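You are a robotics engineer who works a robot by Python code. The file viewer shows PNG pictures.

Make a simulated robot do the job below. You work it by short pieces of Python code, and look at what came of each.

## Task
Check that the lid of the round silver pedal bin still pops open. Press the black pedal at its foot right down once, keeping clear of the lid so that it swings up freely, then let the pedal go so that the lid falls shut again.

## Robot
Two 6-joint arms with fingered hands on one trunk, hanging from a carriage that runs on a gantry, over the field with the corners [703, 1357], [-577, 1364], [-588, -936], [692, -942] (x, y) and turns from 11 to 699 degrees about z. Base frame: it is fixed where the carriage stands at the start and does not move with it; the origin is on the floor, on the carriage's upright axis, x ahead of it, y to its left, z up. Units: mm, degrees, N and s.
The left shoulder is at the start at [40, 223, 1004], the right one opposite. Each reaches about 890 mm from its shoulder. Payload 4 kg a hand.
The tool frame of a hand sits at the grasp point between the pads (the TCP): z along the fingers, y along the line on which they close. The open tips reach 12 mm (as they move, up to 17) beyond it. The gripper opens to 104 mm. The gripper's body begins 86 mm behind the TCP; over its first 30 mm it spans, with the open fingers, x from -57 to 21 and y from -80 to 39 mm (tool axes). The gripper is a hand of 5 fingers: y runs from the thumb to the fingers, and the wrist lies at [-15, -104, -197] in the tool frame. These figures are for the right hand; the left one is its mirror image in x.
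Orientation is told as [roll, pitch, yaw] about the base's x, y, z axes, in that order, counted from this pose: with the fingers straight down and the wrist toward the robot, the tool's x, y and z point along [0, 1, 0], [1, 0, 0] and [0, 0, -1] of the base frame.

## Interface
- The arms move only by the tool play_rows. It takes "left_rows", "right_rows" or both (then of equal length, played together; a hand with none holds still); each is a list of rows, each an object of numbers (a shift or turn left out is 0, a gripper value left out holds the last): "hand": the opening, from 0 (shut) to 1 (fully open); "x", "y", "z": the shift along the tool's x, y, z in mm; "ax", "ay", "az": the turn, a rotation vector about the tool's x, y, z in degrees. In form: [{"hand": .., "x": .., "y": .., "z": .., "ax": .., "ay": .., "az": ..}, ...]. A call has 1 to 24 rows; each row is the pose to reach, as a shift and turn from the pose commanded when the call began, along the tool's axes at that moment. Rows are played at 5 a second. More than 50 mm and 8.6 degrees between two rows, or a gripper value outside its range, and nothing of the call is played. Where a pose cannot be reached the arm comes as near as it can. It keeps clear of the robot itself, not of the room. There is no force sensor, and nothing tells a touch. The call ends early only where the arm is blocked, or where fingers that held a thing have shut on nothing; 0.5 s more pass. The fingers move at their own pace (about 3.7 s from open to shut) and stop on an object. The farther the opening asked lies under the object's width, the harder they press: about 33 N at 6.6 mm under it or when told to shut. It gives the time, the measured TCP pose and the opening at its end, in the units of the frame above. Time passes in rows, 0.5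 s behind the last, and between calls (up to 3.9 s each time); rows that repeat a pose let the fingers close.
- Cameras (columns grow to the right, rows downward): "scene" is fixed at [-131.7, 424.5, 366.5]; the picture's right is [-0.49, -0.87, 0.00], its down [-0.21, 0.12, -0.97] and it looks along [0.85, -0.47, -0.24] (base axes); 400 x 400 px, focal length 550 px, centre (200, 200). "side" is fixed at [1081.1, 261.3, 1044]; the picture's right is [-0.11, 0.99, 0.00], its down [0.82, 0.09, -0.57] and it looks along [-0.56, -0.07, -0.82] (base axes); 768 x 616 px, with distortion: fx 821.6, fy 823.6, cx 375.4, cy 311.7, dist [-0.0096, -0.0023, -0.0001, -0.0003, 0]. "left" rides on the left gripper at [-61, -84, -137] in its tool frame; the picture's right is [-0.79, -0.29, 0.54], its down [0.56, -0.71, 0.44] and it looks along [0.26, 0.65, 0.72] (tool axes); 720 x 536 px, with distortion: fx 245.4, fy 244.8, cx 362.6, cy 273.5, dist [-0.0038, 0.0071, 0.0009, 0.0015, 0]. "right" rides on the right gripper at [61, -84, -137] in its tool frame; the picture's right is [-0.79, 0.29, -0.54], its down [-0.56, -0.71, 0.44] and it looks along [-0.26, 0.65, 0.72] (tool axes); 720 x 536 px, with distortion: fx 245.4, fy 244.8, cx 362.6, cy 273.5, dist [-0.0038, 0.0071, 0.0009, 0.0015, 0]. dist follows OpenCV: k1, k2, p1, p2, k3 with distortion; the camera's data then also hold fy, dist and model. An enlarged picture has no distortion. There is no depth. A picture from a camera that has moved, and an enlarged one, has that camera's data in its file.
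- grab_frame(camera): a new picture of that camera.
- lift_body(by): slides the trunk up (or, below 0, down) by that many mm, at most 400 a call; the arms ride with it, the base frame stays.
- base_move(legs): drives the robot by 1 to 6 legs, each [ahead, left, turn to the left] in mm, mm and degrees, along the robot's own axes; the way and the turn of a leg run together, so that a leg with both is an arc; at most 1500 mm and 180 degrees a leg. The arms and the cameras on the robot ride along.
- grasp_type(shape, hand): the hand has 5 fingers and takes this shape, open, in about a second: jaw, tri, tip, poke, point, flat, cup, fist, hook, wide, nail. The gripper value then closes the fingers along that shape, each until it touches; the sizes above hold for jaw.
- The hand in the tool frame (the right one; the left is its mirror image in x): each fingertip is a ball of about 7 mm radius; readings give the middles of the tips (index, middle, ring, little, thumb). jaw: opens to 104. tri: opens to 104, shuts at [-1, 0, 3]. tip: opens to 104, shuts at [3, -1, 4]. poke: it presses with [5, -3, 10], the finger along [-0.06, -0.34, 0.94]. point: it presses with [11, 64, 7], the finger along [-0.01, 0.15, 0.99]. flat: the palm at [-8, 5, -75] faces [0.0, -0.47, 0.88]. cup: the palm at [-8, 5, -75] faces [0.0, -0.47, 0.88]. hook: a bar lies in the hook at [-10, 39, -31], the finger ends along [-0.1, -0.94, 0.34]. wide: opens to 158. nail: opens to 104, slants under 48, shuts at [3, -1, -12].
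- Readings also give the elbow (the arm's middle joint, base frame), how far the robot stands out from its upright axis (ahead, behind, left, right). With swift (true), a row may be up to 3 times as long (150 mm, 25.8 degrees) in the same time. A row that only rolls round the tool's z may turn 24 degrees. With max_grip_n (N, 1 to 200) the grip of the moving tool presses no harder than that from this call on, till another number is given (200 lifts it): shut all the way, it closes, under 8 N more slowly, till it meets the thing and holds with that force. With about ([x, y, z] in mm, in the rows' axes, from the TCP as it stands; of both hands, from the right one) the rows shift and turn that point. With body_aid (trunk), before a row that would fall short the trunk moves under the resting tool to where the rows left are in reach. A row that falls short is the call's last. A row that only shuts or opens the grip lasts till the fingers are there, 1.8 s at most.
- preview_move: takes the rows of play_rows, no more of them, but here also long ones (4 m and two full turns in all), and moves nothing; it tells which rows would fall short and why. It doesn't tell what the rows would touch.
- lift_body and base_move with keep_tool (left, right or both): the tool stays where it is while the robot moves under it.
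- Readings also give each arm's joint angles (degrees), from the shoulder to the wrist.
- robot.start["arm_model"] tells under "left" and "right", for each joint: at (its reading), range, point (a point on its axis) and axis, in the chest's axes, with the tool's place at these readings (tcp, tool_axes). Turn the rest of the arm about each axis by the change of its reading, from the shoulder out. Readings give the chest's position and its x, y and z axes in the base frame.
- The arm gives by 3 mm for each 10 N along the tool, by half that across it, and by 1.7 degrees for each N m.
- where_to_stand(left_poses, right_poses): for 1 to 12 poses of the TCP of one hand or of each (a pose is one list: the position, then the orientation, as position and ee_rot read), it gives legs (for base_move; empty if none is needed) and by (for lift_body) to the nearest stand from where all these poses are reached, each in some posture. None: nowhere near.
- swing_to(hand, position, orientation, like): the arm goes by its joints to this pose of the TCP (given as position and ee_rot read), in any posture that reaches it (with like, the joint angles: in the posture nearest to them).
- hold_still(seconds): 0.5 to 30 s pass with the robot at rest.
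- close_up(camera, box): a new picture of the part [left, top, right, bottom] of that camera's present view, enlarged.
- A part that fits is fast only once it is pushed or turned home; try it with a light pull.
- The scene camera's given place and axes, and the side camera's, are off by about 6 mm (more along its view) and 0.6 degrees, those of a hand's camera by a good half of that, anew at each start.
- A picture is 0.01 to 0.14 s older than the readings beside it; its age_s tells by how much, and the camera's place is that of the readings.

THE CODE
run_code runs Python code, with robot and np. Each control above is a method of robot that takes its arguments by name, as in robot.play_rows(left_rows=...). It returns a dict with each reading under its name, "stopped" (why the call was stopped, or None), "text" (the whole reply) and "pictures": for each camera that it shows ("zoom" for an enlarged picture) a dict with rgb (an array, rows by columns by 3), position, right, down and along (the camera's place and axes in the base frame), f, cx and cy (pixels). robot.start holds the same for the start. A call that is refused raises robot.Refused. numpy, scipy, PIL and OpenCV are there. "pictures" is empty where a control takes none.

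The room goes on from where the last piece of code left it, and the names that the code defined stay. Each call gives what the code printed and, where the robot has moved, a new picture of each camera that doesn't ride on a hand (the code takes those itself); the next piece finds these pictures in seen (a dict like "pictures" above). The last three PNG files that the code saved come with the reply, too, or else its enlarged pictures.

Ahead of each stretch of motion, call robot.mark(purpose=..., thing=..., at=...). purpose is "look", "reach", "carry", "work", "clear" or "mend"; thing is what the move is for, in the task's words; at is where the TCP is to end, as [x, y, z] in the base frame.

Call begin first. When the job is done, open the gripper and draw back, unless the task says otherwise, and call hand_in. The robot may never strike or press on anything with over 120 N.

Request:
begin()

```text
The code runs in /workdir/runs/start0.
time: 0.0
left_position: [282.3, 253.9, 258.1]
left_ee_rot: [0.0, 0.0, 0.0]
left_finger_gap: 103.4
left_shape: jaw
left_fingertips: [[-10.3, 58.4, 2.8], [10.2, 59.3, 4.1], [30.7, 59.5, 0.0], [54.2, 55.1, -18.2], [-0.3, -58.6, 2.1]]
left_joint angles: [-19.2, 10.6, 0.0, 61.8, -130.6, 7.8, 139.7]
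left_elbow: [-39.1, 286.2, 677.5]
right_position: [510.8, -98.2, 267.7]
right_ee_rot: [-0.1, -0.1, 0.0]
right_finger_gap: 103.4
right_shape: jaw
right_fingertips: [[10.5, 58.4, 3.6], [-9.7, 58.8, 4.4], [-31.0, 59.1, 0.3], [-54.6, 55.1, -17.9], [-0.1, -59.0, 1.6]]
right_joint angles: [25.3, -4.6, 0.0, 22.7, 157.5, 11.9, -158.8]
right_elbow: [214.6, -195.9, 705.8]
trunk travel left (down, up): [-177.0, 623.0]
robot x, y, heading: [0.8, 2.3, 0.4]
stands out: [586.0, 114.0, 372.0, 283.0]
chest position: [0.3, 0.8, 1005.1]
chest axes: [[1.0, 0.0, 0.0], [0.0, 1.0, 0.0], [0.0, 0.0, 1.0]]
at 0 s; pictures: scene, side
```

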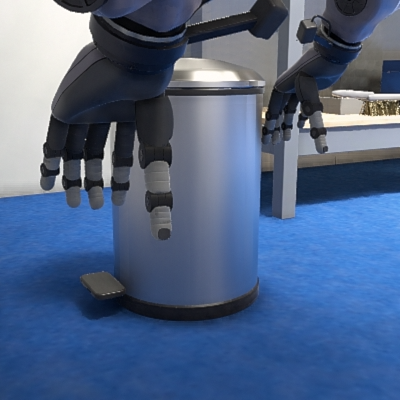

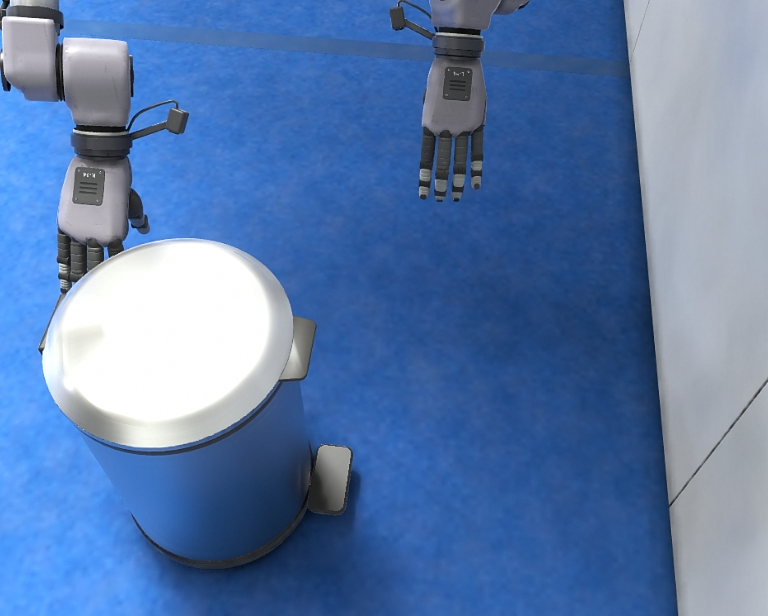

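```python
import numpy as np, json
from PIL import Image
S=robot.start
print(S.keys())
for k,v in S['pictures'].items():
    print(k,{a:(b if a!='rgb' else b.shape) for a,b in v.items()})
print(json.dumps(S['arm_model'],default=str))
z1=robot.close_up(camera='scene',box=[60,240,160,340])
z2=robot.close_up(camera='side',box=[260,420,380,540])
Image.fromarray(z1['pictures']['zoom']['rgb']).save('z1.png')
Image.fromarray(z2['pictures']['zoom']['rgb']).save('z2.png')
print(z1['text']);print(z2['text'])
l=robot.grab_frame(camera='left')
Image.fromarray(l['pictures']['left']['rgb']).save('l.png')
print(l['text'])
```

```text
dict_keys(['stopped', 'text', 'time', 'left_position', 'left_ee_rot', 'left_finger_gap', 'left_shape', 'left_fingertips', 'left_joint angles', 'left_elbow', 'right_position', 'right_ee_rot', 'right_finger_gap', 'right_shape', 'right_fingertips', 'right_joint angles', 'right_elbow', 'trunk travel left (down, up)', 'robot x, y, heading', 'stands out', 'chest position', 'chest axes', 'pictures', 'arm_model'])
scene {'position': array([-131.7,  424.5,  366.5]), 'right': array([-0.4862, -0.8739,  0.    ]), 'down': array([-0.2073,  0.1153, -0.9715]), 'along': array([ 0.8489, -0.4723, -0.2372]), 'f': 549.5, 'cx': 200.0, 'cy': 200.0, 'age_s': 0.02, 'rgb': (400, 400, 3)}
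right {'position': array([426. , -36.4, 406.1]), 'right': array([ 0.2885, -0.7893,  0.5421]), 'down': array([-0.706 , -0.5578, -0.4363]), 'along': array([ 0.6467, -0.2569, -0.7182]), 'f': 245.4, 'cx': 362.6, 'cy': 273.5, 'fy': 244.8, 'dist': array([-0.0038,  0.0071,  0.0009,  0.0015,  0.    ]), 'model': 'radial', 'age_s': 0.038, 'rgb': (536, 720, 3)}
left {'position': array([199. , 194.4, 394.5]), 'right': array([-0.2882, -0.7896, -0.5418]), 'down': array([-0.7057,  0.5575, -0.4372]), 'along': array([ 0.6473,  0.2563, -0.7178]), 'f': 245.4, 'cx': 362.6, 'cy': 273.5, 'fy': 244.8, 'dist': array([-0.0038,  0.0071,  0.0009,  0.0015,  0.    ]), 'model': 'radial', 'age_s': 0.039, 'rgb': (536, 720, 3)}
side {'position': array([1081.1,  261.3, 1044. ]), 'right': array([-0.1148,  0.9934,  0.    ]), 'down': array([ 0.8173,  0.0944, -0.5685]), 'along': array([-0.5647, -0.0653, -0.8227]), 'f': 821.6, 'cx': 375.4, 'cy': 311.7, 'fy': 823.6, 'dist': array([-0.0096, -0.0023, -0.0001, -0.0003,  0.    ]), 'model': 'radial', 'age_s': 0.029, 'rgb': (616, 768, 3)}
{"left": {"at": [-19.17, 10.63, 0.0, 61.8, -130.6, 7.83, 139.73], "range": [[-66.0, 170.0], [-23.0, 147.0], [0.0, 0.0], [2.0, 144.0], [-164.0, 164.0], [-115.0, 115.0], [-172.0, 172.0]], "point": [[40.0, 152.4, 0.0], [40.0, 223.0, 0.0], [6.6, 242.0, -95.8], [-42.5, 286.5, -329.4], [2.5, 300.0, -421.4], [177.6, 270.6, -550.0], [210.7, 270.5, -593.8]], "axis": [[0.0, -1.0, 0.0], [0.9445, 0.0, -0.3284], [0.0, 0.0, 0.0], [-0.0606, -0.9828, -0.1743], [-0.6799, -0.0872, 0.7281], [-0.5155, 0.763, -0.3899], [-0.6025, 0.0009, 0.7981]], "slides": [false, false, false, false, false, false, false], "tcp": [282.2, 255.4, -747.1], "tool_axes": [[0.0005, 1.0, -0.0007], [1.0, -0.0005, 0.0008], [0.0008, -0.0007, -1.0]]}, "right": {"at": [25.34, -4.64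, 0.0, 22.71, 157.45, 11.9, -158.83], "range": [[-66.0, 170.0], [-23.0, 147.0], [0.0, 0.0], [2.0, 144.0], [-164.0, 164.0], [-115.0, 115.0], [-172.0, 172.0]], "point": [[40.0, -152.3, 0.0], [40.0, -223.0, 0.0], [84.0, -214.6, -93.0], [214.1, -195.1, -297.0], [267.2, -186.8, -385.3], [405.1, -112.8, -538.7], [438.2, -112.8, -582.6]], "axis": [[0.0, -1.0, 0.0], [-0.9038, 0.0, -0.428], [0.0, 0.0, 0.0], [0.0347, -0.9967, -0.0732], [0.7425, 0.0747, -0.6657], [-0.2885, 0.9325, -0.2172], [0.6018, 0.0002, -0.7986]], "slides": [false, false, false, false, false, false, false], "tcp": [509.6, -97.7, -735.9], "tool_axes": [[-0.0002, 1.0, 0.0001], [1.0, 0.0002, 0.0], [0.0, 0.0001, -1.0]]}}
4.00 times; it has an f, cx and cy of its own
5.12 times; it has an f, cx and cy of its own
taken
at 0 s; pictures: z1.png, z2.png, l.png
```

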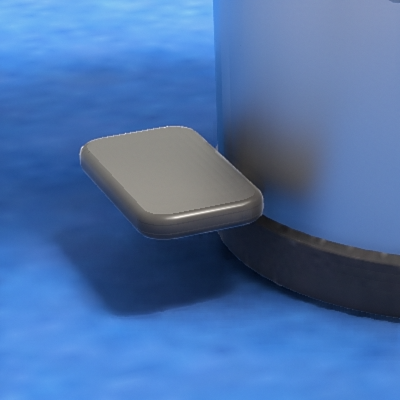

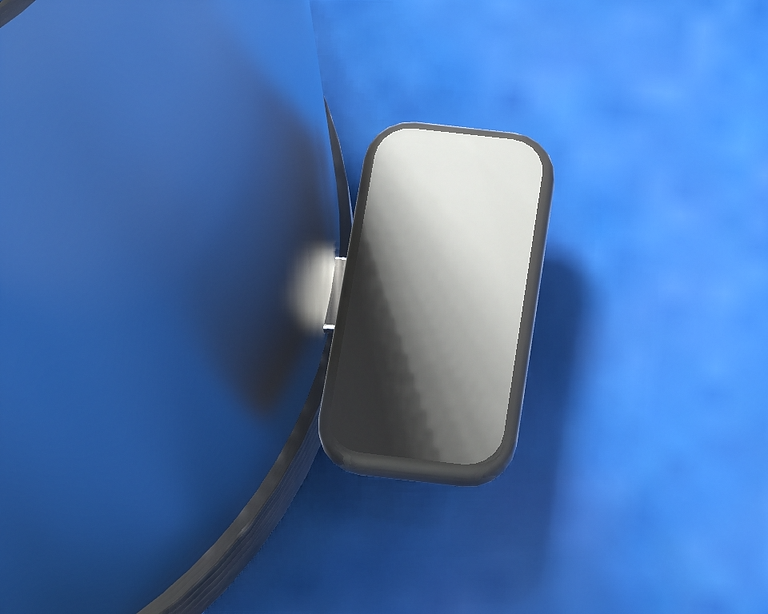

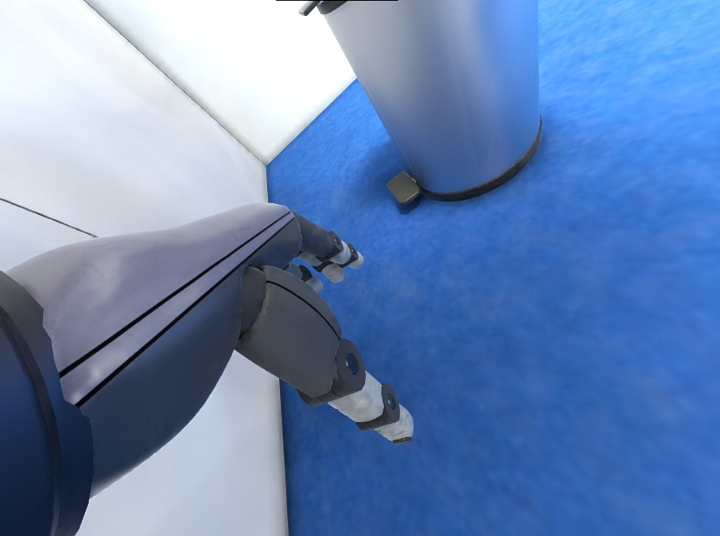

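```python
import cv2
def ray(c,u,v):
    if 'dist' in c and c.get('dist') is not None:
        K=np.array([[c['f'],0,c['cx']],[0,c.get('fy',c['f']),c['cy']],[0,0,1]])
        x,y=cv2.undistortPoints(np.array([[[u,v]]],float),K,np.array(c['dist']))[0,0]
    else:
        x=(u-c['cx'])/c['f'];y=(v-c['cy'])/c.get('fy',c['f'])
    d=x*np.array(c['right'])+y*np.array(c['down'])+np.array(c['along'])
    return np.array(c['position'],float),d/np.linalg.norm(d)
def tri(*rs):
    A=np.zeros((3,3));b=np.zeros(3)
    for o,d in rs:
        M=np.eye(3)-np.outer(d,d);A+=M;b+=M@o
    p=np.linalg.solve(A,b)
    return p.round(1),[round(float(np.linalg.norm(np.cross(p-o,d))),1) for o,d in rs]
def onz(r,z):
    o,d=r;return (o+d*(z-o[2])/d[2]).round(1)
def proj(c,p):
    q=np.array(p,float)-c['position']
    x,y,z=q@c['right'],q@c['down'],q@c['along']
    x/=z;y/=z
    if c.get('dist') is not None:
        k1,k2,p1,p2,k3=c['dist'];r2=x*x+y*y
        s=1+k1*r2+k2*r2*r2
        x,y=x*s+2*p1*x*y+p2*(r2+2*x*x),y*s+p1*(r2+2*y*y)+2*p2*x*y
    return np.array([c['cx']+c['f']*x,c['cy']+c.get('fy',c['f'])*y])
Z1=z1['pictures']['zoom'];Z2=z2['pictures']['zoom']
for a,b in [((83,141),(503,468)),((188,124),(325,449)),((263,199),(377,125)),((146,218),(547,139)),((168,168),(440,293))]:
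    print(tri(ray(Z1,*a),ray(Z2,*b)))
z3=robot.close_up(camera='left',box=[360,145,450,235]);Z3=z3['pictures']['zoom']
Image.fromarray(Z3['rgb']).save('z3.png')
z4=robot.close_up(camera='side',box=[20,220,340,480]);Z4=z4['pictures']['zoom']
Image.fromarray(Z4['rgb']).save('z4.png')
Image.fromarray(S['pictures']['right']['rgb']).save('r.png')
sc=S['pictures']['scene'];sd=S['pictures']['side'];L=l['pictures']['left']
print('base',[onz(ray(sc,*p),0) for p in [(130,311),(160,320),(190,321),(225,316),(250,305),(259,293)]])
print('base',[onz(ray(sd,*p),0) for p in [(133,519),(160,551),(210,569),(250,563),(285,540),(305,515)]])
print('base',[onz(ray(L,*p),0) for p in [(425,196),(450,201),(480,195),(510,178),(535,150),(543,125)]])
print('wall',[onz(ray(sd,*p),0) for p in [(624,10),(650,300),(676,610)]])
print('wall',[onz(ray(L,*p),0) for p in [(267,165),(355,80),(288,530)]])
```

```text
(array([701.7, 180. ,  33.6]), [4.3, 4.3])
(array([701.8, 134.9,  32.7]), [4.3, 4.3])
(array([612.9, 135.3,  32.5]), [5.5, 5.5])
(array([612.7, 181.2,  34.5]), [6.3, 6.3])
(array([657.7, 158.2,  33.5]), [5.0, 5.0])
base [array([603.1, 139. ,   0. ]), array([552.6, 111.7,   0. ]), array([528.1,  74.3,  -0. ]), array([517.1,  20.4,   0. ]), array([531.4, -34.7,   0. ]), array([563.3, -74.3,   0. ])]
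base [array([ 730.1, -100.7,    0. ]), array([767.6, -54.2,   0. ]), array([782.8,  15.1,   0. ]), array([769.4,  64.1,   0. ]), array([734.7, 103.2,   0. ]), array([698.5, 123.5,   0. ])]
base [array([637.9, 127.8,  -0. ]), array([579.8,  98.5,  -0. ]), array([546.2,  53. ,   0. ]), array([538.3,  -2.2,   0. ]), array([559.6, -65.4,   0. ]), array([ 600.2, -111.5,    0. ])]
wall [array([-448.7,  603.8,    0. ]), array([293.3, 602. ,   0. ]), array([766.8, 599.7,   0. ])]
wall [array([1558.7,  596.1,    0. ]), array([1552.3,   16.3,    0. ]), array([199.3, 615.6,   0. ])]
at 0 s; pictures: z3.png, z4.png, r.png
```

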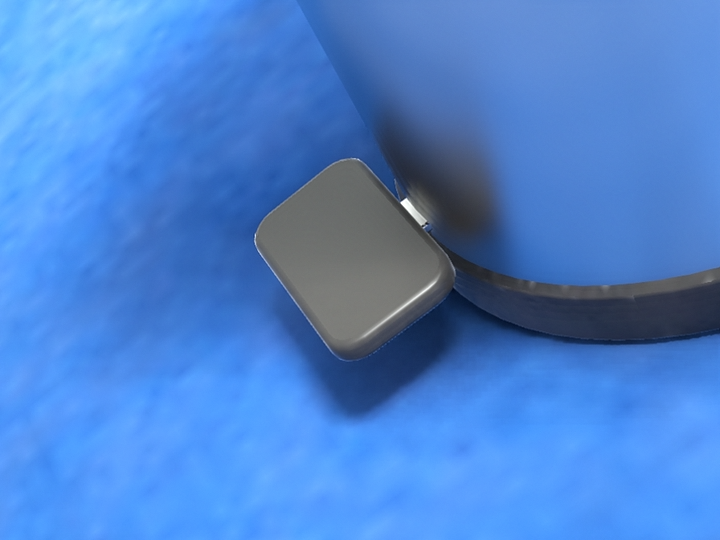

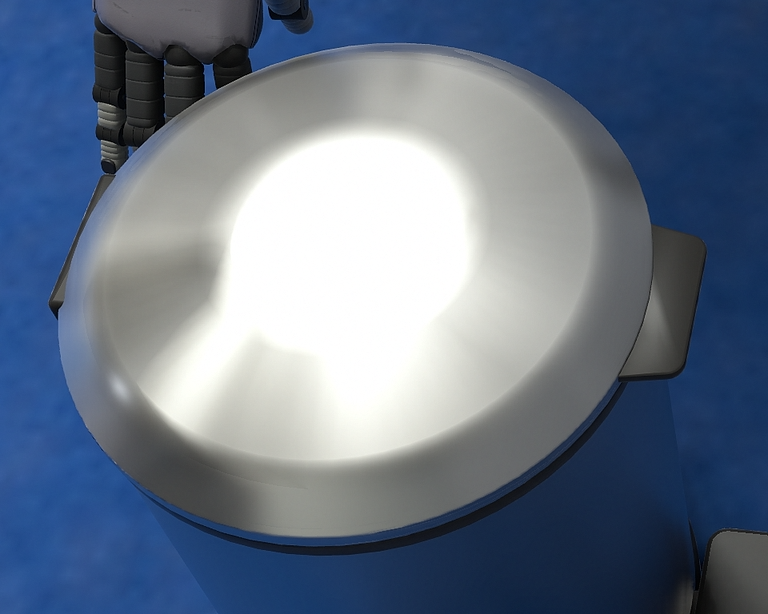

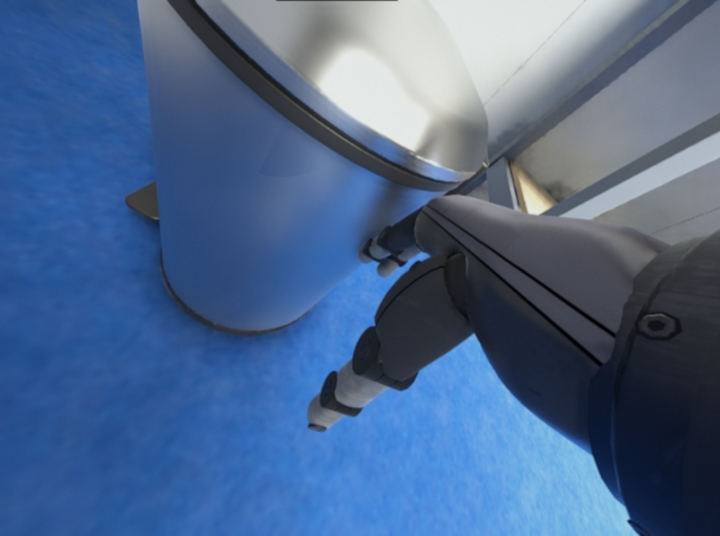

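```python
from scipy.optimize import least_squares
from scipy.spatial.transform import Rotation as Rot
Rr=S['pictures']['right']
for a,b,c in [((83,141),(503,468),(256,236)),((188,124),(325,449),(352,158)),((263,199),(377,125),(453,269)),((146,218),(547,139),(346,350)),((168,168),(440,293),(351,250))]:
    print(tri(ray(Z1,*a),ray(Z2,*b),ray(Z3,*c)),tri(ray(Z2,*b),ray(Z3,*c)))
sil=[(sc,(114,250)),(sc,(259,270)),(sc,(262,110)),(sd,(301,385)),(sd,(309,440)),(sd,(85,440)),(sd,(130,511)),(L,(330,25)),(L,(405,162)),(L,(538,10)),(L,(539,110)),(Rr,(140,20)),(Rr,(160,230)),(Rr,(320,300))]
def res(p):
    r=[]
    for c,uv in sil:
        o,d=ray(c,*uv);d2=d[:2]/np.linalg.norm(d[:2]);q=p[:2]-o[:2]
        r.append(abs(q[0]*d2[1]-q[1]*d2[0])-p[2])
    return r
f=least_squares(res,[657,5,120]);print(f.x,np.round(f.fun,1))
print('tab',tri(ray(sd,314,321),ray(L,301,13)))
for z in (360,380,400):
    print(z,[onz(ray(Z4,*p),z) for p in [(705,240),(684,377),(652,225),(620,378),(104,176),(50,305)]])
print('table leg',[onz(ray(sc,*p),0) for p in [(272,216),(283,219),(295,217)]])
print('far',[onz(ray(sc,*p),0) for p in [(300,167),(399,157)]])
z5=robot.close_up(camera='scene',box=[160,0,400,240]);Z5=z5['pictures']['zoom']
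Image.fromarray(Z5['rgb']).resize((800,800)).save('z5.png')
for rot in ([0,0,-45],[0,-10,-45],[0,-20,-45],[-10,0,-30],[0,-15,-90]):
    print(rot,robot.where_to_stand(left_poses=[[657,168,100]+rot,[657,168,15]+rot])['text'])
```

```text
(array([703.8, 179.5,  36.5]), [5.8, 3.9, 3.7]) (array([703.5, 177.6,  41.3]), [1.1, 1.1])
(array([704.1, 134.2,  36.1]), [6.4, 3.7, 4.5]) (array([703.8, 132.4,  41.5]), [0.6, 0.6])
(array([615.7, 134.4,  35.6]), [7.5, 4.8, 4.6]) (array([615.3, 132.1,  41.6]), [1.0, 1.0])
(array([615.2, 179.9,  37. ]), [8.2, 5.4, 4.3]) (array([614.5, 176.7,  42.4]), [0.9, 0.9])
(array([659.9, 157. ,  36.2]), [7.0, 4.0, 4.3]) (array([659.4, 154.5,  41.1]), [0.3, 0.3])
[658.35416845   7.33906985 121.95401913] [ 4.  -1.3 -3.4 -2.4 -2.7  0.7  2.5 -2.8 -3.2  2.9  2.6  3.3  4.2 -4.6]
tab (array([631.2, 150.7, 360.8]), [3.5, 3.5])
360 [array([630.6, 148.6, 360. ]), array([697.6, 150.6, 360. ]), array([625.5, 124.9, 360. ]), array([701.1, 124.9, 360. ]), array([ 627.4, -115.9,  360. ]), array([ 693.9, -116.3,  360. ])]
380 [array([643.7, 151.9, 380. ]), array([708.8, 153.8, 380. ]), array([638.8, 128.9, 380. ]), array([712.2, 128.9, 380. ]), array([ 640.7, -104.8,  380. ]), array([ 705.2, -105.3,  380. ])]
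400 [array([656.9, 155.2, 400. ]), array([720.1, 157.1, 400. ]), array([652.2, 132.9, 400. ]), array([723.3, 132.9, 400. ]), array([653.9, -93.8, 400. ]), array([716.5, -94.2, 400. ])]
table leg [array([ 943.9, -380.9,    0. ]), array([ 908.1, -388. ,    0. ]), array([ 908.4, -425.5,    0. ])]
far [array([1452. , -883.4,    0. ]), array([ 1435.1, -1389.6,     0. ])]
[0, 0, -45] legs: None
by: None
[0, -10, -45] legs: None
by: None
[0, -20, -45] legs: None
by: None
[-10, 0, -30] legs: None
by: None
[0, -15, -90] legs: None
by: None
at 0 s; pictures: scene, side, z5.png
```

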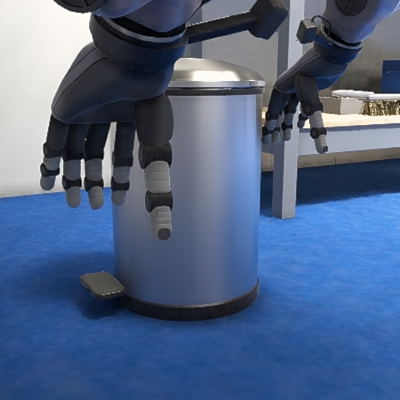

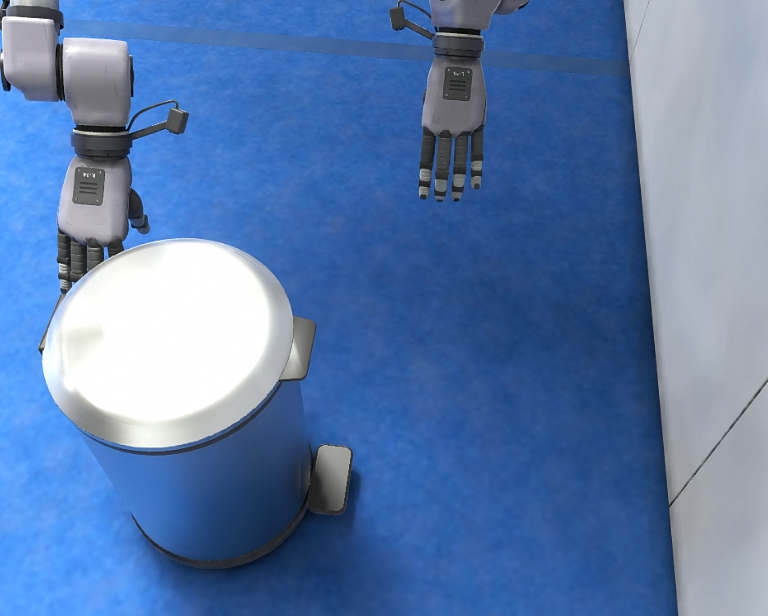

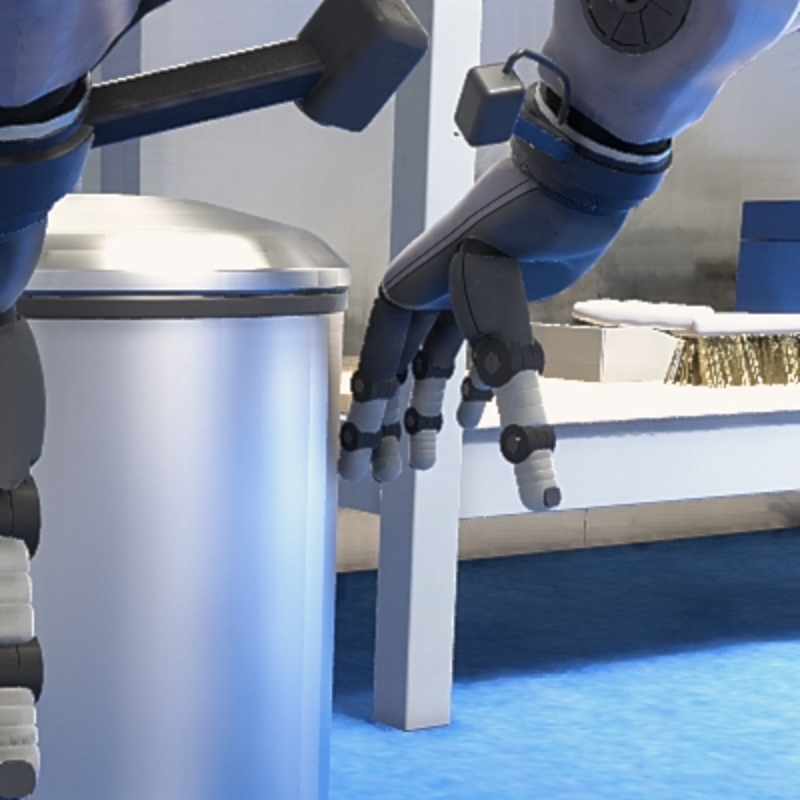

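```python
AM=S['arm_model']
R0=np.array([[0,1,0],[1,0,0],[0,0,-1.]]).T
def rpy2R(r): return Rot.from_euler('xyz',r,degrees=True).as_matrix()@R0
def R2rpy(R): return Rot.from_matrix(R@R0.T).as_euler('xyz',degrees=True)
def fk(side,q):
    m=AM[side];Rm=np.eye(3);t=np.zeros(3);pts=[]
    for i in range(7):
        a=np.array(m['axis'][i]);p=np.array(m['point'][i])
        pts.append(Rm@p+t)
        if np.linalg.norm(a)<.5: continue
        Ri=Rot.from_rotvec(a/np.linalg.norm(a)*np.radians(q[i]-m['at'][i])).as_matrix()
        t=t+Rm@(p-Ri@p);Rm=Rm@Ri
    return Rm@np.array(m['tcp'])+t,Rm@np.array(m['tool_axes']).T,np.array(pts)
idx=[0,1,3,4,5,6]
def Rz(a): return Rot.from_euler('z',a,degrees=True).as_matrix()
def ik(side,p,R,stand,q0=None):
    bx,by,bh,bz=stand;B=Rz(bh);o=np.array([bx,by,bz])
    pc=B.T@(np.array(p)-o);Rc=B.T@R
    m=AM[side];rg=np.array(m['range'])[idx]
    q0=np.array(m['at'] if q0 is None else q0,float)
    def full(x):
        q=np.zeros(7);q[idx]=x;return q
    def r(x):
        a,b,_=fk(side,full(x));return np.r_[a-pc,200*Rot.from_matrix(b@Rc.T).as_rotvec()]
    s=least_squares(r,np.clip(q0[idx],rg[:,0]+.1,rg[:,1]-.1),bounds=(rg[:,0],rg[:,1]))
    q=full(s.x);_,_,pts=fk(side,q)
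    return q,np.linalg.norm(s.fun),pts@B.T+o
for e in (2,10,20,30):
    _,_,pts=fk('left',[0,0,0,e,0,0,0]);print(e,pts[5],np.linalg.norm(pts[5]-pts[1]))
for rot in ([0,0,-45],[0,-10,-45],[-10,0,-30],[-10,10,-20],[-15,15,0],[0,20,0],[0,0,0]):
  for z in (15,40,80):
    print(rot,z,robot.where_to_stand(left_poses=[[657,168,z]+rot])['text'].replace('\n',' '), (np.array([657,168,z])+rpy2R(rot)@[15,-104,-197]).round())
```

```text
2 [  50.72310453  285.54323704 -653.87750587] 656.9493391059588
10 [  94.02161635  285.54336288 -653.57929728] 658.7836557635428
20 [ 147.39569408  285.54289035 -644.7484391 ] 656.6170862547199
30 [ 198.42543721  285.54173241 -626.78343019] 649.5133222755849
[0, 0, -45] 15 legs: None by: None [594. 252. 212.]
[0, 0, -45] 40 legs: None by: None [594. 252. 237.]
[0, 0, -45] 80 legs: [[525.0, 0.0, 0.0]] by: -100.0 [594. 252. 277.]
[0, -10, -45] 15 legs: None by: None [571. 275. 191.]
[0, -10, -45] 40 legs: None by: None [571. 275. 216.]
[0, -10, -45] 80 legs: None by: None [571. 275. 256.]
[-10, 0, -30] 15 legs: None by: None [591. 262. 206.]
[-10, 0, -30] 40 legs: None by: None [591. 262. 231.]
[-10, 0, -30] 80 legs: [[525.0, 0.0, 0.0]] by: -100.0 [591. 262. 271.]
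[-10, 10, -20] 15 legs: None by: None [609. 238. 222.]
[-10, 10, -20] 40 legs: None by: None [609. 238. 247.]
[-10, 10, -20] 80 legs: [[525.0, 0.0, 0.0]] by: -100.0 [609. 238. 287.]
[-15, 15, 0] 15 legs: None by: None [605. 233. 222.]
[-15, 15, 0] 40 legs: None by: None [605. 233. 247.]
[-15, 15, 0] 80 legs: [[525.0, 0.0, 0.0]] by: -100.0 [605. 233. 287.]
[0, 20, 0] 15 legs: None by: None [627. 183. 236.]
[0, 20, 0] 40 legs: None by: None [627. 183. 261.]
[0, 20, 0] 80 legs: [[525.0, 0.0, 0.0]] by: -100.0 [627. 183. 301.]
[0, 0, 0] 15 legs: None by: None [553. 183. 212.]
[0, 0, 0] 40 legs: None by: None [553. 183. 237.]
[0, 0, 0] 80 legs: [[450.0, 0.0, 0.0]] by: -100.0 [553. 183. 277.]
at 0 s; pictures: scene, side
```

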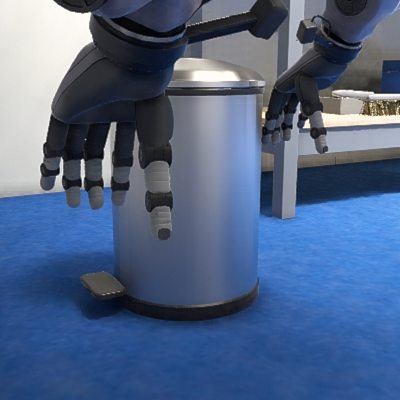

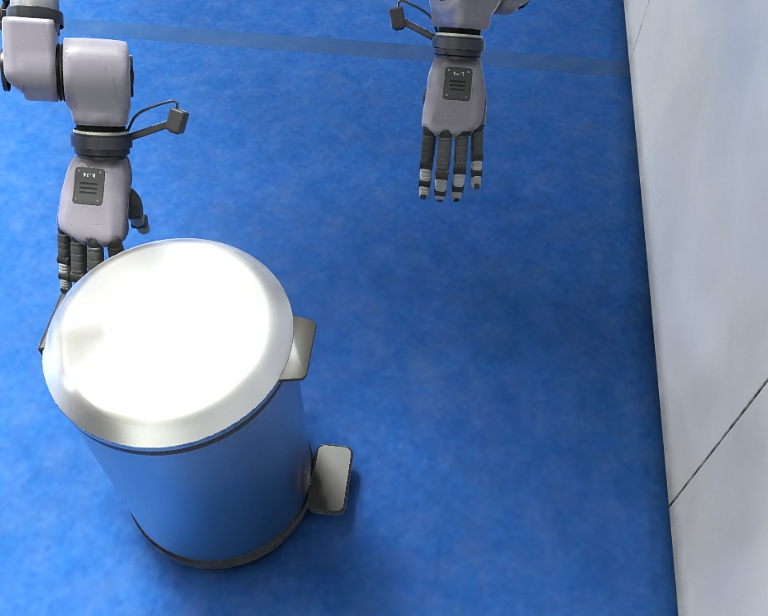

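```python
BIN=np.array([658.5,7.]);TIP=np.array([-11,64,7.])
for stand in ([180,172,-36,830],[195,195,-40,830]):
    print('stand',stand)
    for rot in ([0,15,-45],[0,15,-55],[-3,17,-45]):
        R=rpy2R(rot)
        for z in (65,5):
            tip=np.array([659,163,z]);p=tip-R@TIP
            q,e,pts=ik('left',p,R,stand)
            cam=p+R@[-61,-84,-137];kn=p+R@[-11,30,-85]
            print(rot,z,q.round(),round(e,1),'wrist',pts[5].round(),'elbow',pts[3].round(),'cam',cam.round(),round(np.linalg.norm(cam[:2]-BIN)-122),'knuckle',kn.round())
    th=np.radians(stand[2]-.4);d=np.array([stand[0]-.8,stand[1]-2.3,0])
    leg=Rz(-np.degrees(th)/2-.4)@d/np.sinc(th/2/np.pi);print('leg',leg,np.degrees(th))
    for s in np.linspace(0,1,9):
        o=np.array([.8,2.3,0])+s*np.sinc(s*th/2/np.pi)*Rz(.4+np.degrees(th)*s/2)@leg;B=Rz(np.degrees(th)*s)
        P={'rIdx':[569,-90,0],'rKn':[545,-80,0],'rCam':[426,-38,0],'lIdx':[346,241,0],'lCam':[199,192,0]}
        print(round(s,2),{k:(o+B@v)[:2].round().tolist()+[round(np.linalg.norm((o+B@v)[:2]-BIN)-122)] for k,v in P.items()},'elbowY',(o+B@[-70,372,0])[1].round())
```

```text
stand [180, 172, -36, 830]
[0, 15, -45] 65 [  -5.   17.    0.   57. -146.   34.  150.] 0.0 wrist [600. 259. 306.] elbow [402. 407. 499.] cam [549. 202. 242.] 102 knuckle [653. 169. 163.]
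[0, 15, -45] 5 [   6.   12.    0.   25. -121.   17.  117.] 0.0 wrist [600. 259. 246.] elbow [440. 346. 499.] cam [549. 202. 182.] 102 knuckle [653. 169. 103.]
[0, 15, -55] 65 [  -3.   17.    0.   53. -137.   35.  133.] 0.0 wrist [617. 268. 306.] elbow [415. 405. 500.] cam [557. 221. 242.] 115 knuckle [654. 170. 163.]
[0, 15, -55] 5 [  10.   12.    0.   18. -108.   20.   93.] 0.0 wrist [617. 268. 246.] elbow [457. 334. 504.] cam [557. 221. 182.] 115 knuckle [654. 170. 103.]
[-3, 17, -45] 65 [  -3.   17.    0.   55. -143.   37.  149.] 0.0 wrist [613. 261. 308.] elbow [412. 404. 500.] cam [559. 203. 248.] 98 knuckle [658. 170. 163.]
[-3, 17, -45] 5 [   9.   12.    0.   22. -120.   20.  117.] 0.0 wrist [613. 261. 248.] elbow [452. 341. 502.] cam [559. 203. 188.] 98 knuckle [658. 170. 103.]
leg [120.76577997 220.03870434   0.        ] -36.4
0.0 {'rIdx': [570.0, -88.0, 8], 'rKn': [546.0, -78.0, 19], 'rCam': [427.0, -36.0, 114], 'lIdx': [347.0, 243.0, 269], 'lCam': [200.0, 194.0, 373]} elbowY 374.0
0.12 {'rIdx': [577.0, -106.0, 17], 'rKn': [554.0, -94.0, 23], 'rCam': [438.0, -42.0, 104], 'lIdx': [381.0, 242.0, 242], 'lCam': [230.0, 205.0, 350]} elbowY 406.0
0.25 {'rIdx': [582.0, -124.0, 29], 'rKn': [560.0, -110.0, 31], 'rCam': [449.0, -50.0, 95], 'lIdx': [415.0, 238.0, 214], 'lCam': [262.0, 213.0, 325]} elbowY 433.0
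0.38 {'rIdx': [587.0, -143.0, 44], 'rKn': [566.0, -127.0, 41], 'rCam': [460.0, -58.0, 87], 'lIdx': [448.0, 232.0, 186], 'lCam': [294.0, 219.0, 300]} elbowY 457.0
0.5 {'rIdx': [589.0, -162.0, 60], 'rKn': [570.0, -145.0, 54], 'rCam': [470.0, -68.0, 81], 'lIdx': [481.0, 222.0, 157], 'lCam': [326.0, 222.0, 274]} elbowY 477.0
0.62 {'rIdx': [590.0, -181.0, 78], 'rKn': [572.0, -162.0, 68], 'rCam': [479.0, -78.0, 77], 'lIdx': [513.0, 211.0, 128], 'lCam': [358.0, 222.0, 247]} elbowY 492.0
0.75 {'rIdx': [590.0, -200.0, 96], 'rKn': [573.0, -180.0, 84], 'rCam': [487.0, -88.0, 74], 'lIdx': [544.0, 196.0, 99], 'lCam': [390.0, 220.0, 220]} elbowY 504.0
0.88 {'rIdx': [588.0, -219.0, 115], 'rKn': [573.0, -198.0, 100], 'rCam': [494.0, -100.0, 74], 'lIdx': [573.0, 180.0, 71], 'lCam': [423.0, 216.0, 193]} elbowY 510.0
1.0 {'rIdx': [585.0, -238.0, 134], 'rKn': [571.0, -216.0, 117], 'rCam': [500.0, -111.0, 76], 'lIdx': [602.0, 161.0, 42], 'lCam': [454.0, 208.0, 165]} elbowY 513.0
stand [195, 195, -40, 830]
[0, 15, -45] 65 [  -8.   16.    0.   62. -150.   34.  158.] 0.0 wrist [600. 259. 306.] elbow [418. 426. 499.] cam [549. 202. 242.] 102 knuckle [653. 169. 163.]
[0, 15, -45] 5 [   2.   12.    0.   32. -130.   18.  131.] 0.0 wrist [600. 259. 246.] elbow [447. 369. 495.] cam [549. 202. 182.] 102 knuckle [653. 169. 103.]
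[0, 15, -55] 65 [  -7.   17.    0.   58. -141.   34.  140.] 0.0 wrist [617. 268. 306.] elbow [429. 424. 500.] cam [557. 221. 242.] 115 knuckle [654. 170. 163.]
[0, 15, -55] 5 [   4.   12.    0.   27. -116.   19.  107.] 0.0 wrist [617. 268. 246.] elbow [459. 361. 497.] cam [557. 221. 182.] 115 knuckle [654. 170. 103.]
[-3, 17, -45] 65 [  -7.   17.    0.   60. -146.   36.  157.] 0.0 wrist [613. 261. 308.] elbow [426. 424. 500.] cam [559. 203. 248.] 98 knuckle [658. 170. 163.]
[-3, 17, -45] 5 [   4.   13.    0.   30. -128.   21.  130.] 0.0 wrist [613. 261. 248.] elbow [457. 366. 497.] cam [559. 203. 188.] 98 knuckle [658. 170. 103.]
leg [119.91297441 252.28457474   0.        ] -40.4
0.0 {'rIdx': [570.0, -88.0, 8], 'rKn': [546.0, -78.0, 19], 'rCam': [427.0, -36.0, 114], 'lIdx': [347.0, 243.0, 269], 'lCam': [200.0, 194.0, 373]} elbowY 374.0
0.12 {'rIdx': [576.0, -106.0, 18], 'rKn': [553.0, -94.0, 24], 'rCam': [438.0, -42.0, 104], 'lIdx': [383.0, 243.0, 241], 'lCam': [232.0, 207.0, 349]} elbowY 410.0
0.25 {'rIdx': [580.0, -126.0, 32], 'rKn': [558.0, -112.0, 33], 'rCam': [448.0, -49.0, 95], 'lIdx': [419.0, 239.0, 212], 'lCam': [265.0, 217.0, 324]} elbowY 441.0
0.38 {'rIdx': [583.0, -145.0, 48], 'rKn': [562.0, -129.0, 45], 'rCam': [458.0, -58.0, 88], 'lIdx': [454.0, 232.0, 182], 'lCam': [299.0, 224.0, 297]} elbowY 468.0
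0.5 {'rIdx': [584.0, -165.0, 66], 'rKn': [565.0, -147.0, 59], 'rCam': [467.0, -67.0, 83], 'lIdx': [489.0, 223.0, 152], 'lCam': [334.0, 227.0, 270]} elbowY 489.0
0.62 {'rIdx': [583.0, -185.0, 84], 'rKn': [565.0, -165.0, 74], 'rCam': [476.0, -77.0, 79], 'lIdx': [522.0, 210.0, 122], 'lCam': [368.0, 228.0, 243]} elbowY 506.0
0.75 {'rIdx': [580.0, -204.0, 103], 'rKn': [565.0, -184.0, 90], 'rCam': [483.0, -87.0, 77], 'lIdx': [555.0, 194.0, 92], 'lCam': [403.0, 226.0, 214]} elbowY 517.0
0.88 {'rIdx': [576.0, -224.0, 123], 'rKn': [562.0, -201.0, 108], 'rCam': [489.0, -98.0, 77], 'lIdx': [586.0, 175.0, 62], 'lCam': [437.0, 221.0, 185]} elbowY 523.0
1.0 {'rIdx': [570.0, -242.0, 143], 'rKn': [558.0, -219.0, 125], 'rCam': [495.0, -110.0, 79], 'lIdx': [615.0, 154.0, 32], 'lCam': [471.0, 212.0, 156]} elbowY 524.0
at 0 s; pictures: none, as the robot has not moved
```

```python
robot.mark(purpose='reach',thing='black pedal of the pedal bin',at=[567,213,258])
r=robot.grasp_type(shape='point',hand='left');print(r['stopped'],r['left_fingertips'])
r=robot.base_move(legs=[[115,248,-39.4]]);print(r['text'])
l=robot.grab_frame(camera='left');L1=l['pictures']['left']
Image.fromarray(L1['rgb']).save('l.png')
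```

```text
None [[-12.2, 66.5, -2.6], [10.4, -8.0, -54.9], [26.2, -11.0, -55.7], [42.6, -12.6, -63.3], [-18.6, 32.3, -25.8]]
time: 4.5
left_position: [565.7, 203.2, 258.0]
left_ee_rot: [-0.1, 0.0, -39.5]
left_finger_gap: 96.0
left_shape: point
left_fingertips: [[-11.4, 62.6, 0.7], [10.1, -7.2, -56.6], [26.4, -9.2, -61.9], [41.6, -10.9, -66.5], [-18.3, 30.8, -27.0]]
left_joint angles: [-19.2, 10.6, 0.0, 61.8, -130.6, 7.8, 139.7]
left_elbow: [335.2, 434.6, 675.0]
right_position: [516.9, -213.1, 267.1]
right_ee_rot: [0.0, 0.0, -39.5]
right_finger_gap: 103.4
right_shape: jaw
right_fingertips: [[10.5, 58.4, 3.6], [-9.7, 58.8, 4.4], [-31.0, 59.1, 0.3], [-54.6, 55.1, -17.9], [-0.1, -59.0, 1.6]]
right_joint angles: [25.3, -4.6, 0.0, 22.7, 157.4, 11.9, -158.8]
right_elbow: [227.8, -102.2, 704.8]
trunk travel left (down, up): [-177.0, 623.0]
robot x, y, heading: [188.0, 184.7, -39.8]
stands out: [585.0, 114.0, 371.0, 283.0]
chest position: [186.2, 185.8, 1004.0]
chest axes: [[0.7718, -0.6358, -0.0002], [0.6358, 0.7718, -0.0001], [0.0003, 0.0, 1.0]]
at 4 s; pictures: scene, side, l.png
```

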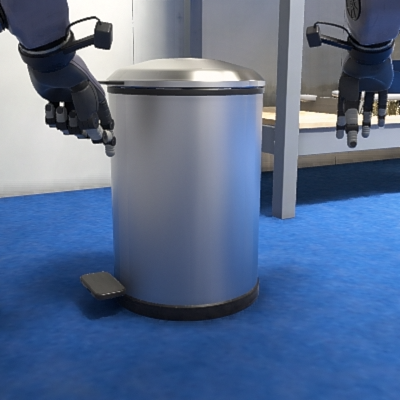

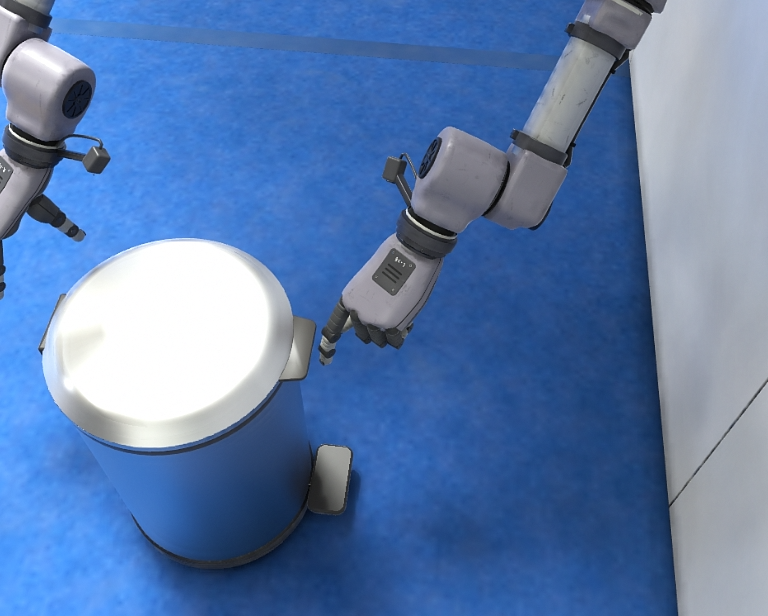

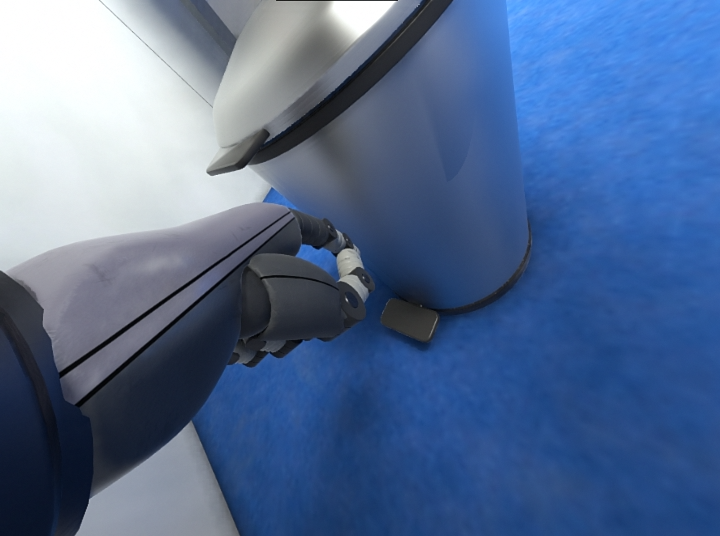

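```python
Z6=robot.close_up(camera='left',box=[365,275,455,365])['pictures']['zoom']
Image.fromarray(Z6['rgb']).save('z6.png')
robot.mark(purpose='reach',thing='black pedal of the pedal bin',at=[566,203,85])
r=robot.lift_body(by=-173);print(r['text'])
L2=robot.grab_frame(camera='left')['pictures']['left']
Image.fromarray(L2['rgb']).save('l.png')
u,v=proj(L2,[659,155,40]);print(u,v)
Z7=robot.close_up(camera='left',box=[int(u-80),int(v-60),int(u+80),int(v+60)])['pictures']['zoom']
Image.fromarray(Z7['rgb']).save('z7.png')
```

```text
time: 7.1
left_position: [566.7, 204.2, 85.7]
left_ee_rot: [0.0, -0.1, -39.5]
left_finger_gap: 96.0
left_shape: point
left_fingertips: [[-11.4, 62.6, 0.7], [10.1, -7.2, -56.6], [26.4, -9.2, -61.9], [41.6, -10.9, -66.5], [-18.3, 30.8, -27.0]]
left_joint angles: [-19.2, 10.7, 0.0, 61.9, -130.9, 7.9, 140.0]
left_elbow: [335.9, 432.2, 501.5]
right_position: [517.8, -214.4, 95.1]
right_ee_rot: [0.0, 0.0, -39.5]
right_finger_gap: 103.4
right_shape: jaw
right_fingertips: [[10.5, 58.4, 3.6], [-9.7, 58.8, 4.4], [-31.0, 59.1, 0.3], [-54.6, 55.1, -17.9], [-0.1, -59.0, 1.6]]
right_joint angles: [25.3, -4.6, 0.0, 22.9, 157.6, 12.0, -159.0]
right_elbow: [226.5, -100.5, 530.7]
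trunk travel left (down, up): [-4.0, 796.0]
robot x, y, heading: [188.1, 184.7, -39.8]
stands out: [586.0, 113.0, 372.0, 283.0]
chest position: [186.4, 186.0, 830.9]
chest axes: [[0.7718, -0.6359, 0.0003], [0.6359, 0.7718, 0.0], [-0.0002, 0.0002, 1.0]]
344.7001558339434 268.10210854550854
at 7 s; pictures: scene, side, z6.png, l.png, z7.png
```

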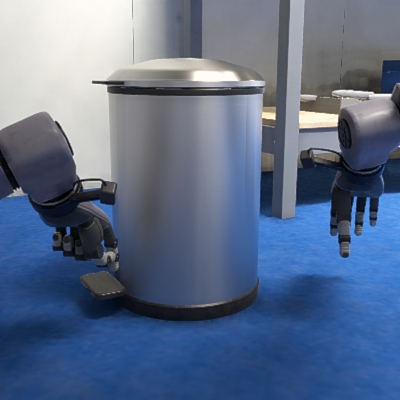

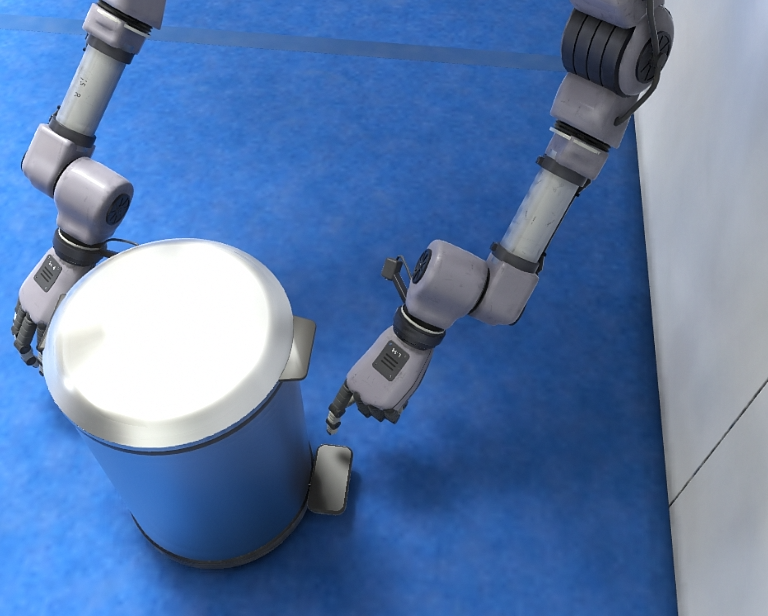

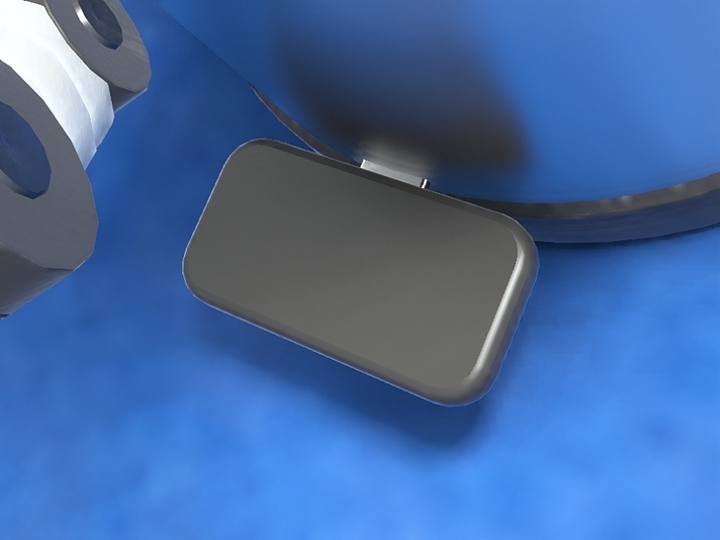

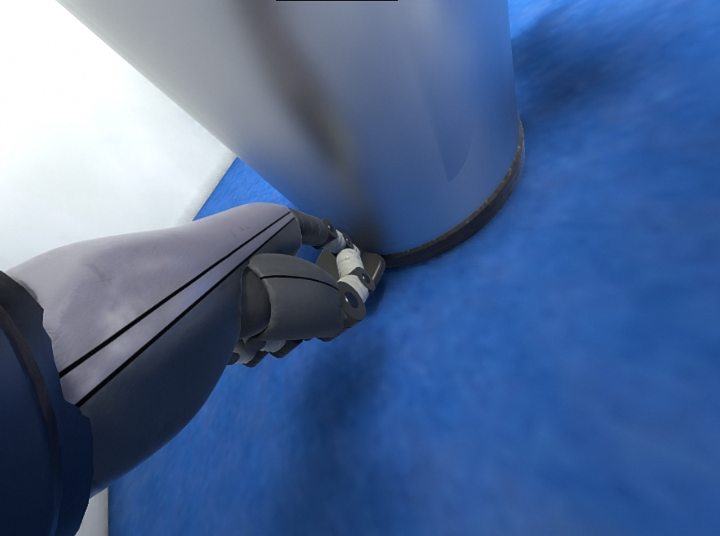

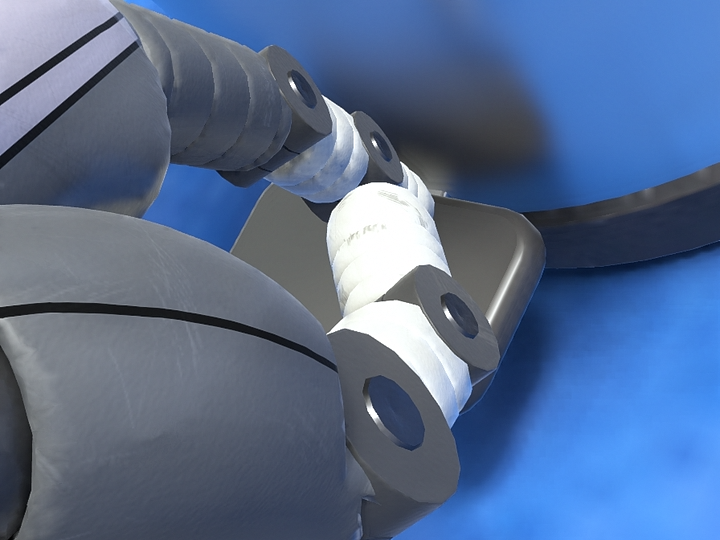

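```python
for b,c,d in [((503,468),(256,236),(188,288)),((325,449),(352,158),(240,143)),((377,125),(453,269),(524,233)),((547,139),(346,350),(466,396)),((440,293),(351,250),(355,264))]:
    print(tri(ray(Z2,*b),ray(Z3,*c),ray(Z6,*d)),tri(ray(Z3,*c),ray(Z6,*d)))
print('lever corner',tri(ray(Z3,426,226),ray(Z6,426,180),ray(Z7,443,192)),tri(ray(Z3,426,226),ray(Z6,426,180),ray(Z7,443,192),ray(Z2,335,258)))
print('near inner corner',tri(ray(Z3,453,269),ray(Z6,524,233),ray(Z7,530,222)))
def pose(r): return np.array(r['left_position']),rpy2R(r['left_ee_rot'])
p,R=pose(r);ball=p+R@r['left_fingertips'][0];print('ball',ball)
Za=robot.close_up(camera='scene',box=[60,230,160,330])['pictures']['zoom']
Zb=robot.close_up(camera='side',box=[270,380,430,530])['pictures']['zoom']
for n,Z in (('za',Za),('zb',Zb)):
    im=Z['rgb'].copy();uv=proj(Z,ball);print(n,uv)
    cv2.circle(im,tuple(int(x) for x in uv),2,(255,0,0),-1)
    cv2.circle(im,tuple(int(x) for x in proj(Z,[659,160,40])),2,(0,255,0),-1)
    Image.fromarray(im).resize((im.shape[1]*(2 if n=='za' else 1),im.shape[0]*(2 if n=='za' else 1))).save(n+'.png')
def rows_to(p,R,targets):
    out=[]
    for tp,tR in targets:
        d=R.T@(tp-p);a=Rot.from_matrix(R.T@tR).as_rotvec(degrees=True)
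        out.append(dict(x=float(d[0]),y=float(d[1]),z=float(d[2]),ax=float(a[0]),ay=float(a[1]),az=float(a[2])))
    return out
BALL=np.array([-11.4,62.6,0.7])
RP=rpy2R([0,16,-44])
print(robot.preview_move(left_rows=rows_to(p,R,[(np.array([659,161,z])-RP@BALL,RP) for z in (62,40,25,15,5)]))['text'])
for z in (62,25,10):
    print(ik('left',np.array([659,161,z])-RP@BALL,RP,[186.4,186,-39.5,831])[:2])
```

```text
(array([702.4, 179.1,  40. ]), [2.8, 1.6, 3.7]) (array([696.4, 180.8,  45.8]), [2.0, 2.0])
(array([703.8, 134.2,  40.9]), [2.4, 1.3, 3.7]) (array([704.1, 135.4,  40.6]), [2.5, 2.5])
(array([614.9, 133.8,  40.9]), [2.7, 1.1, 3.6]) (array([613.8, 135.5,  42.2]), [2.3, 2.3])
(array([613.6, 178. ,  41.8]), [2.4, 1.0, 3.0]) (array([611. , 179.4,  45. ]), [1.6, 1.6])
(array([657.8, 156. ,  39.6]), [2.2, 2.5, 4.1]) (array([651.2, 157.9,  46.9]), [2.5, 2.5])
lever corner (array([645. , 130.8,  40.3]), [1.1, 1.1, 0.7]) (array([649.9, 128.3,  35.1]), [1.0, 3.1, 1.0, 3.0])
near inner corner (array([613.8, 135.5,  42.8]), [2.2, 2.4, 0.7])
ball [607.75327635 155.58426669  85.10925862]
za [226.8344115  118.33915122]
zb [327.48322402 190.5655893 ]
every row is in reach
left fingertips at the last pose, as now bent (base frame): [[659.0, 160.0, 4.0], [637.0, 211.0, 78.0], [647.0, 224.0, 84.0], [658.0, 235.0, 89.0], [638.0, 172.0, 39.0]]
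(array([  -5.82461145,   16.39364542,    0.        ,   56.81036353,
       -148.9590191 ,   32.74037316,  156.54863593]), np.float64(1.325252205865702e-13))
(array([   0.29373939,   13.98095984,    0.        ,   39.37551638,
       -139.72667957,   23.07032767,  142.90770079]), np.float64(9.468313710930604e-12))
(array([   4.00768905,   12.56560208,    0.        ,   28.95287575,
       -129.48134522,   17.76818936,  130.3915285 ]), np.float64(9.636574182275852e-14))
at 7 s; pictures: scene, side, za.png, zb.png
```

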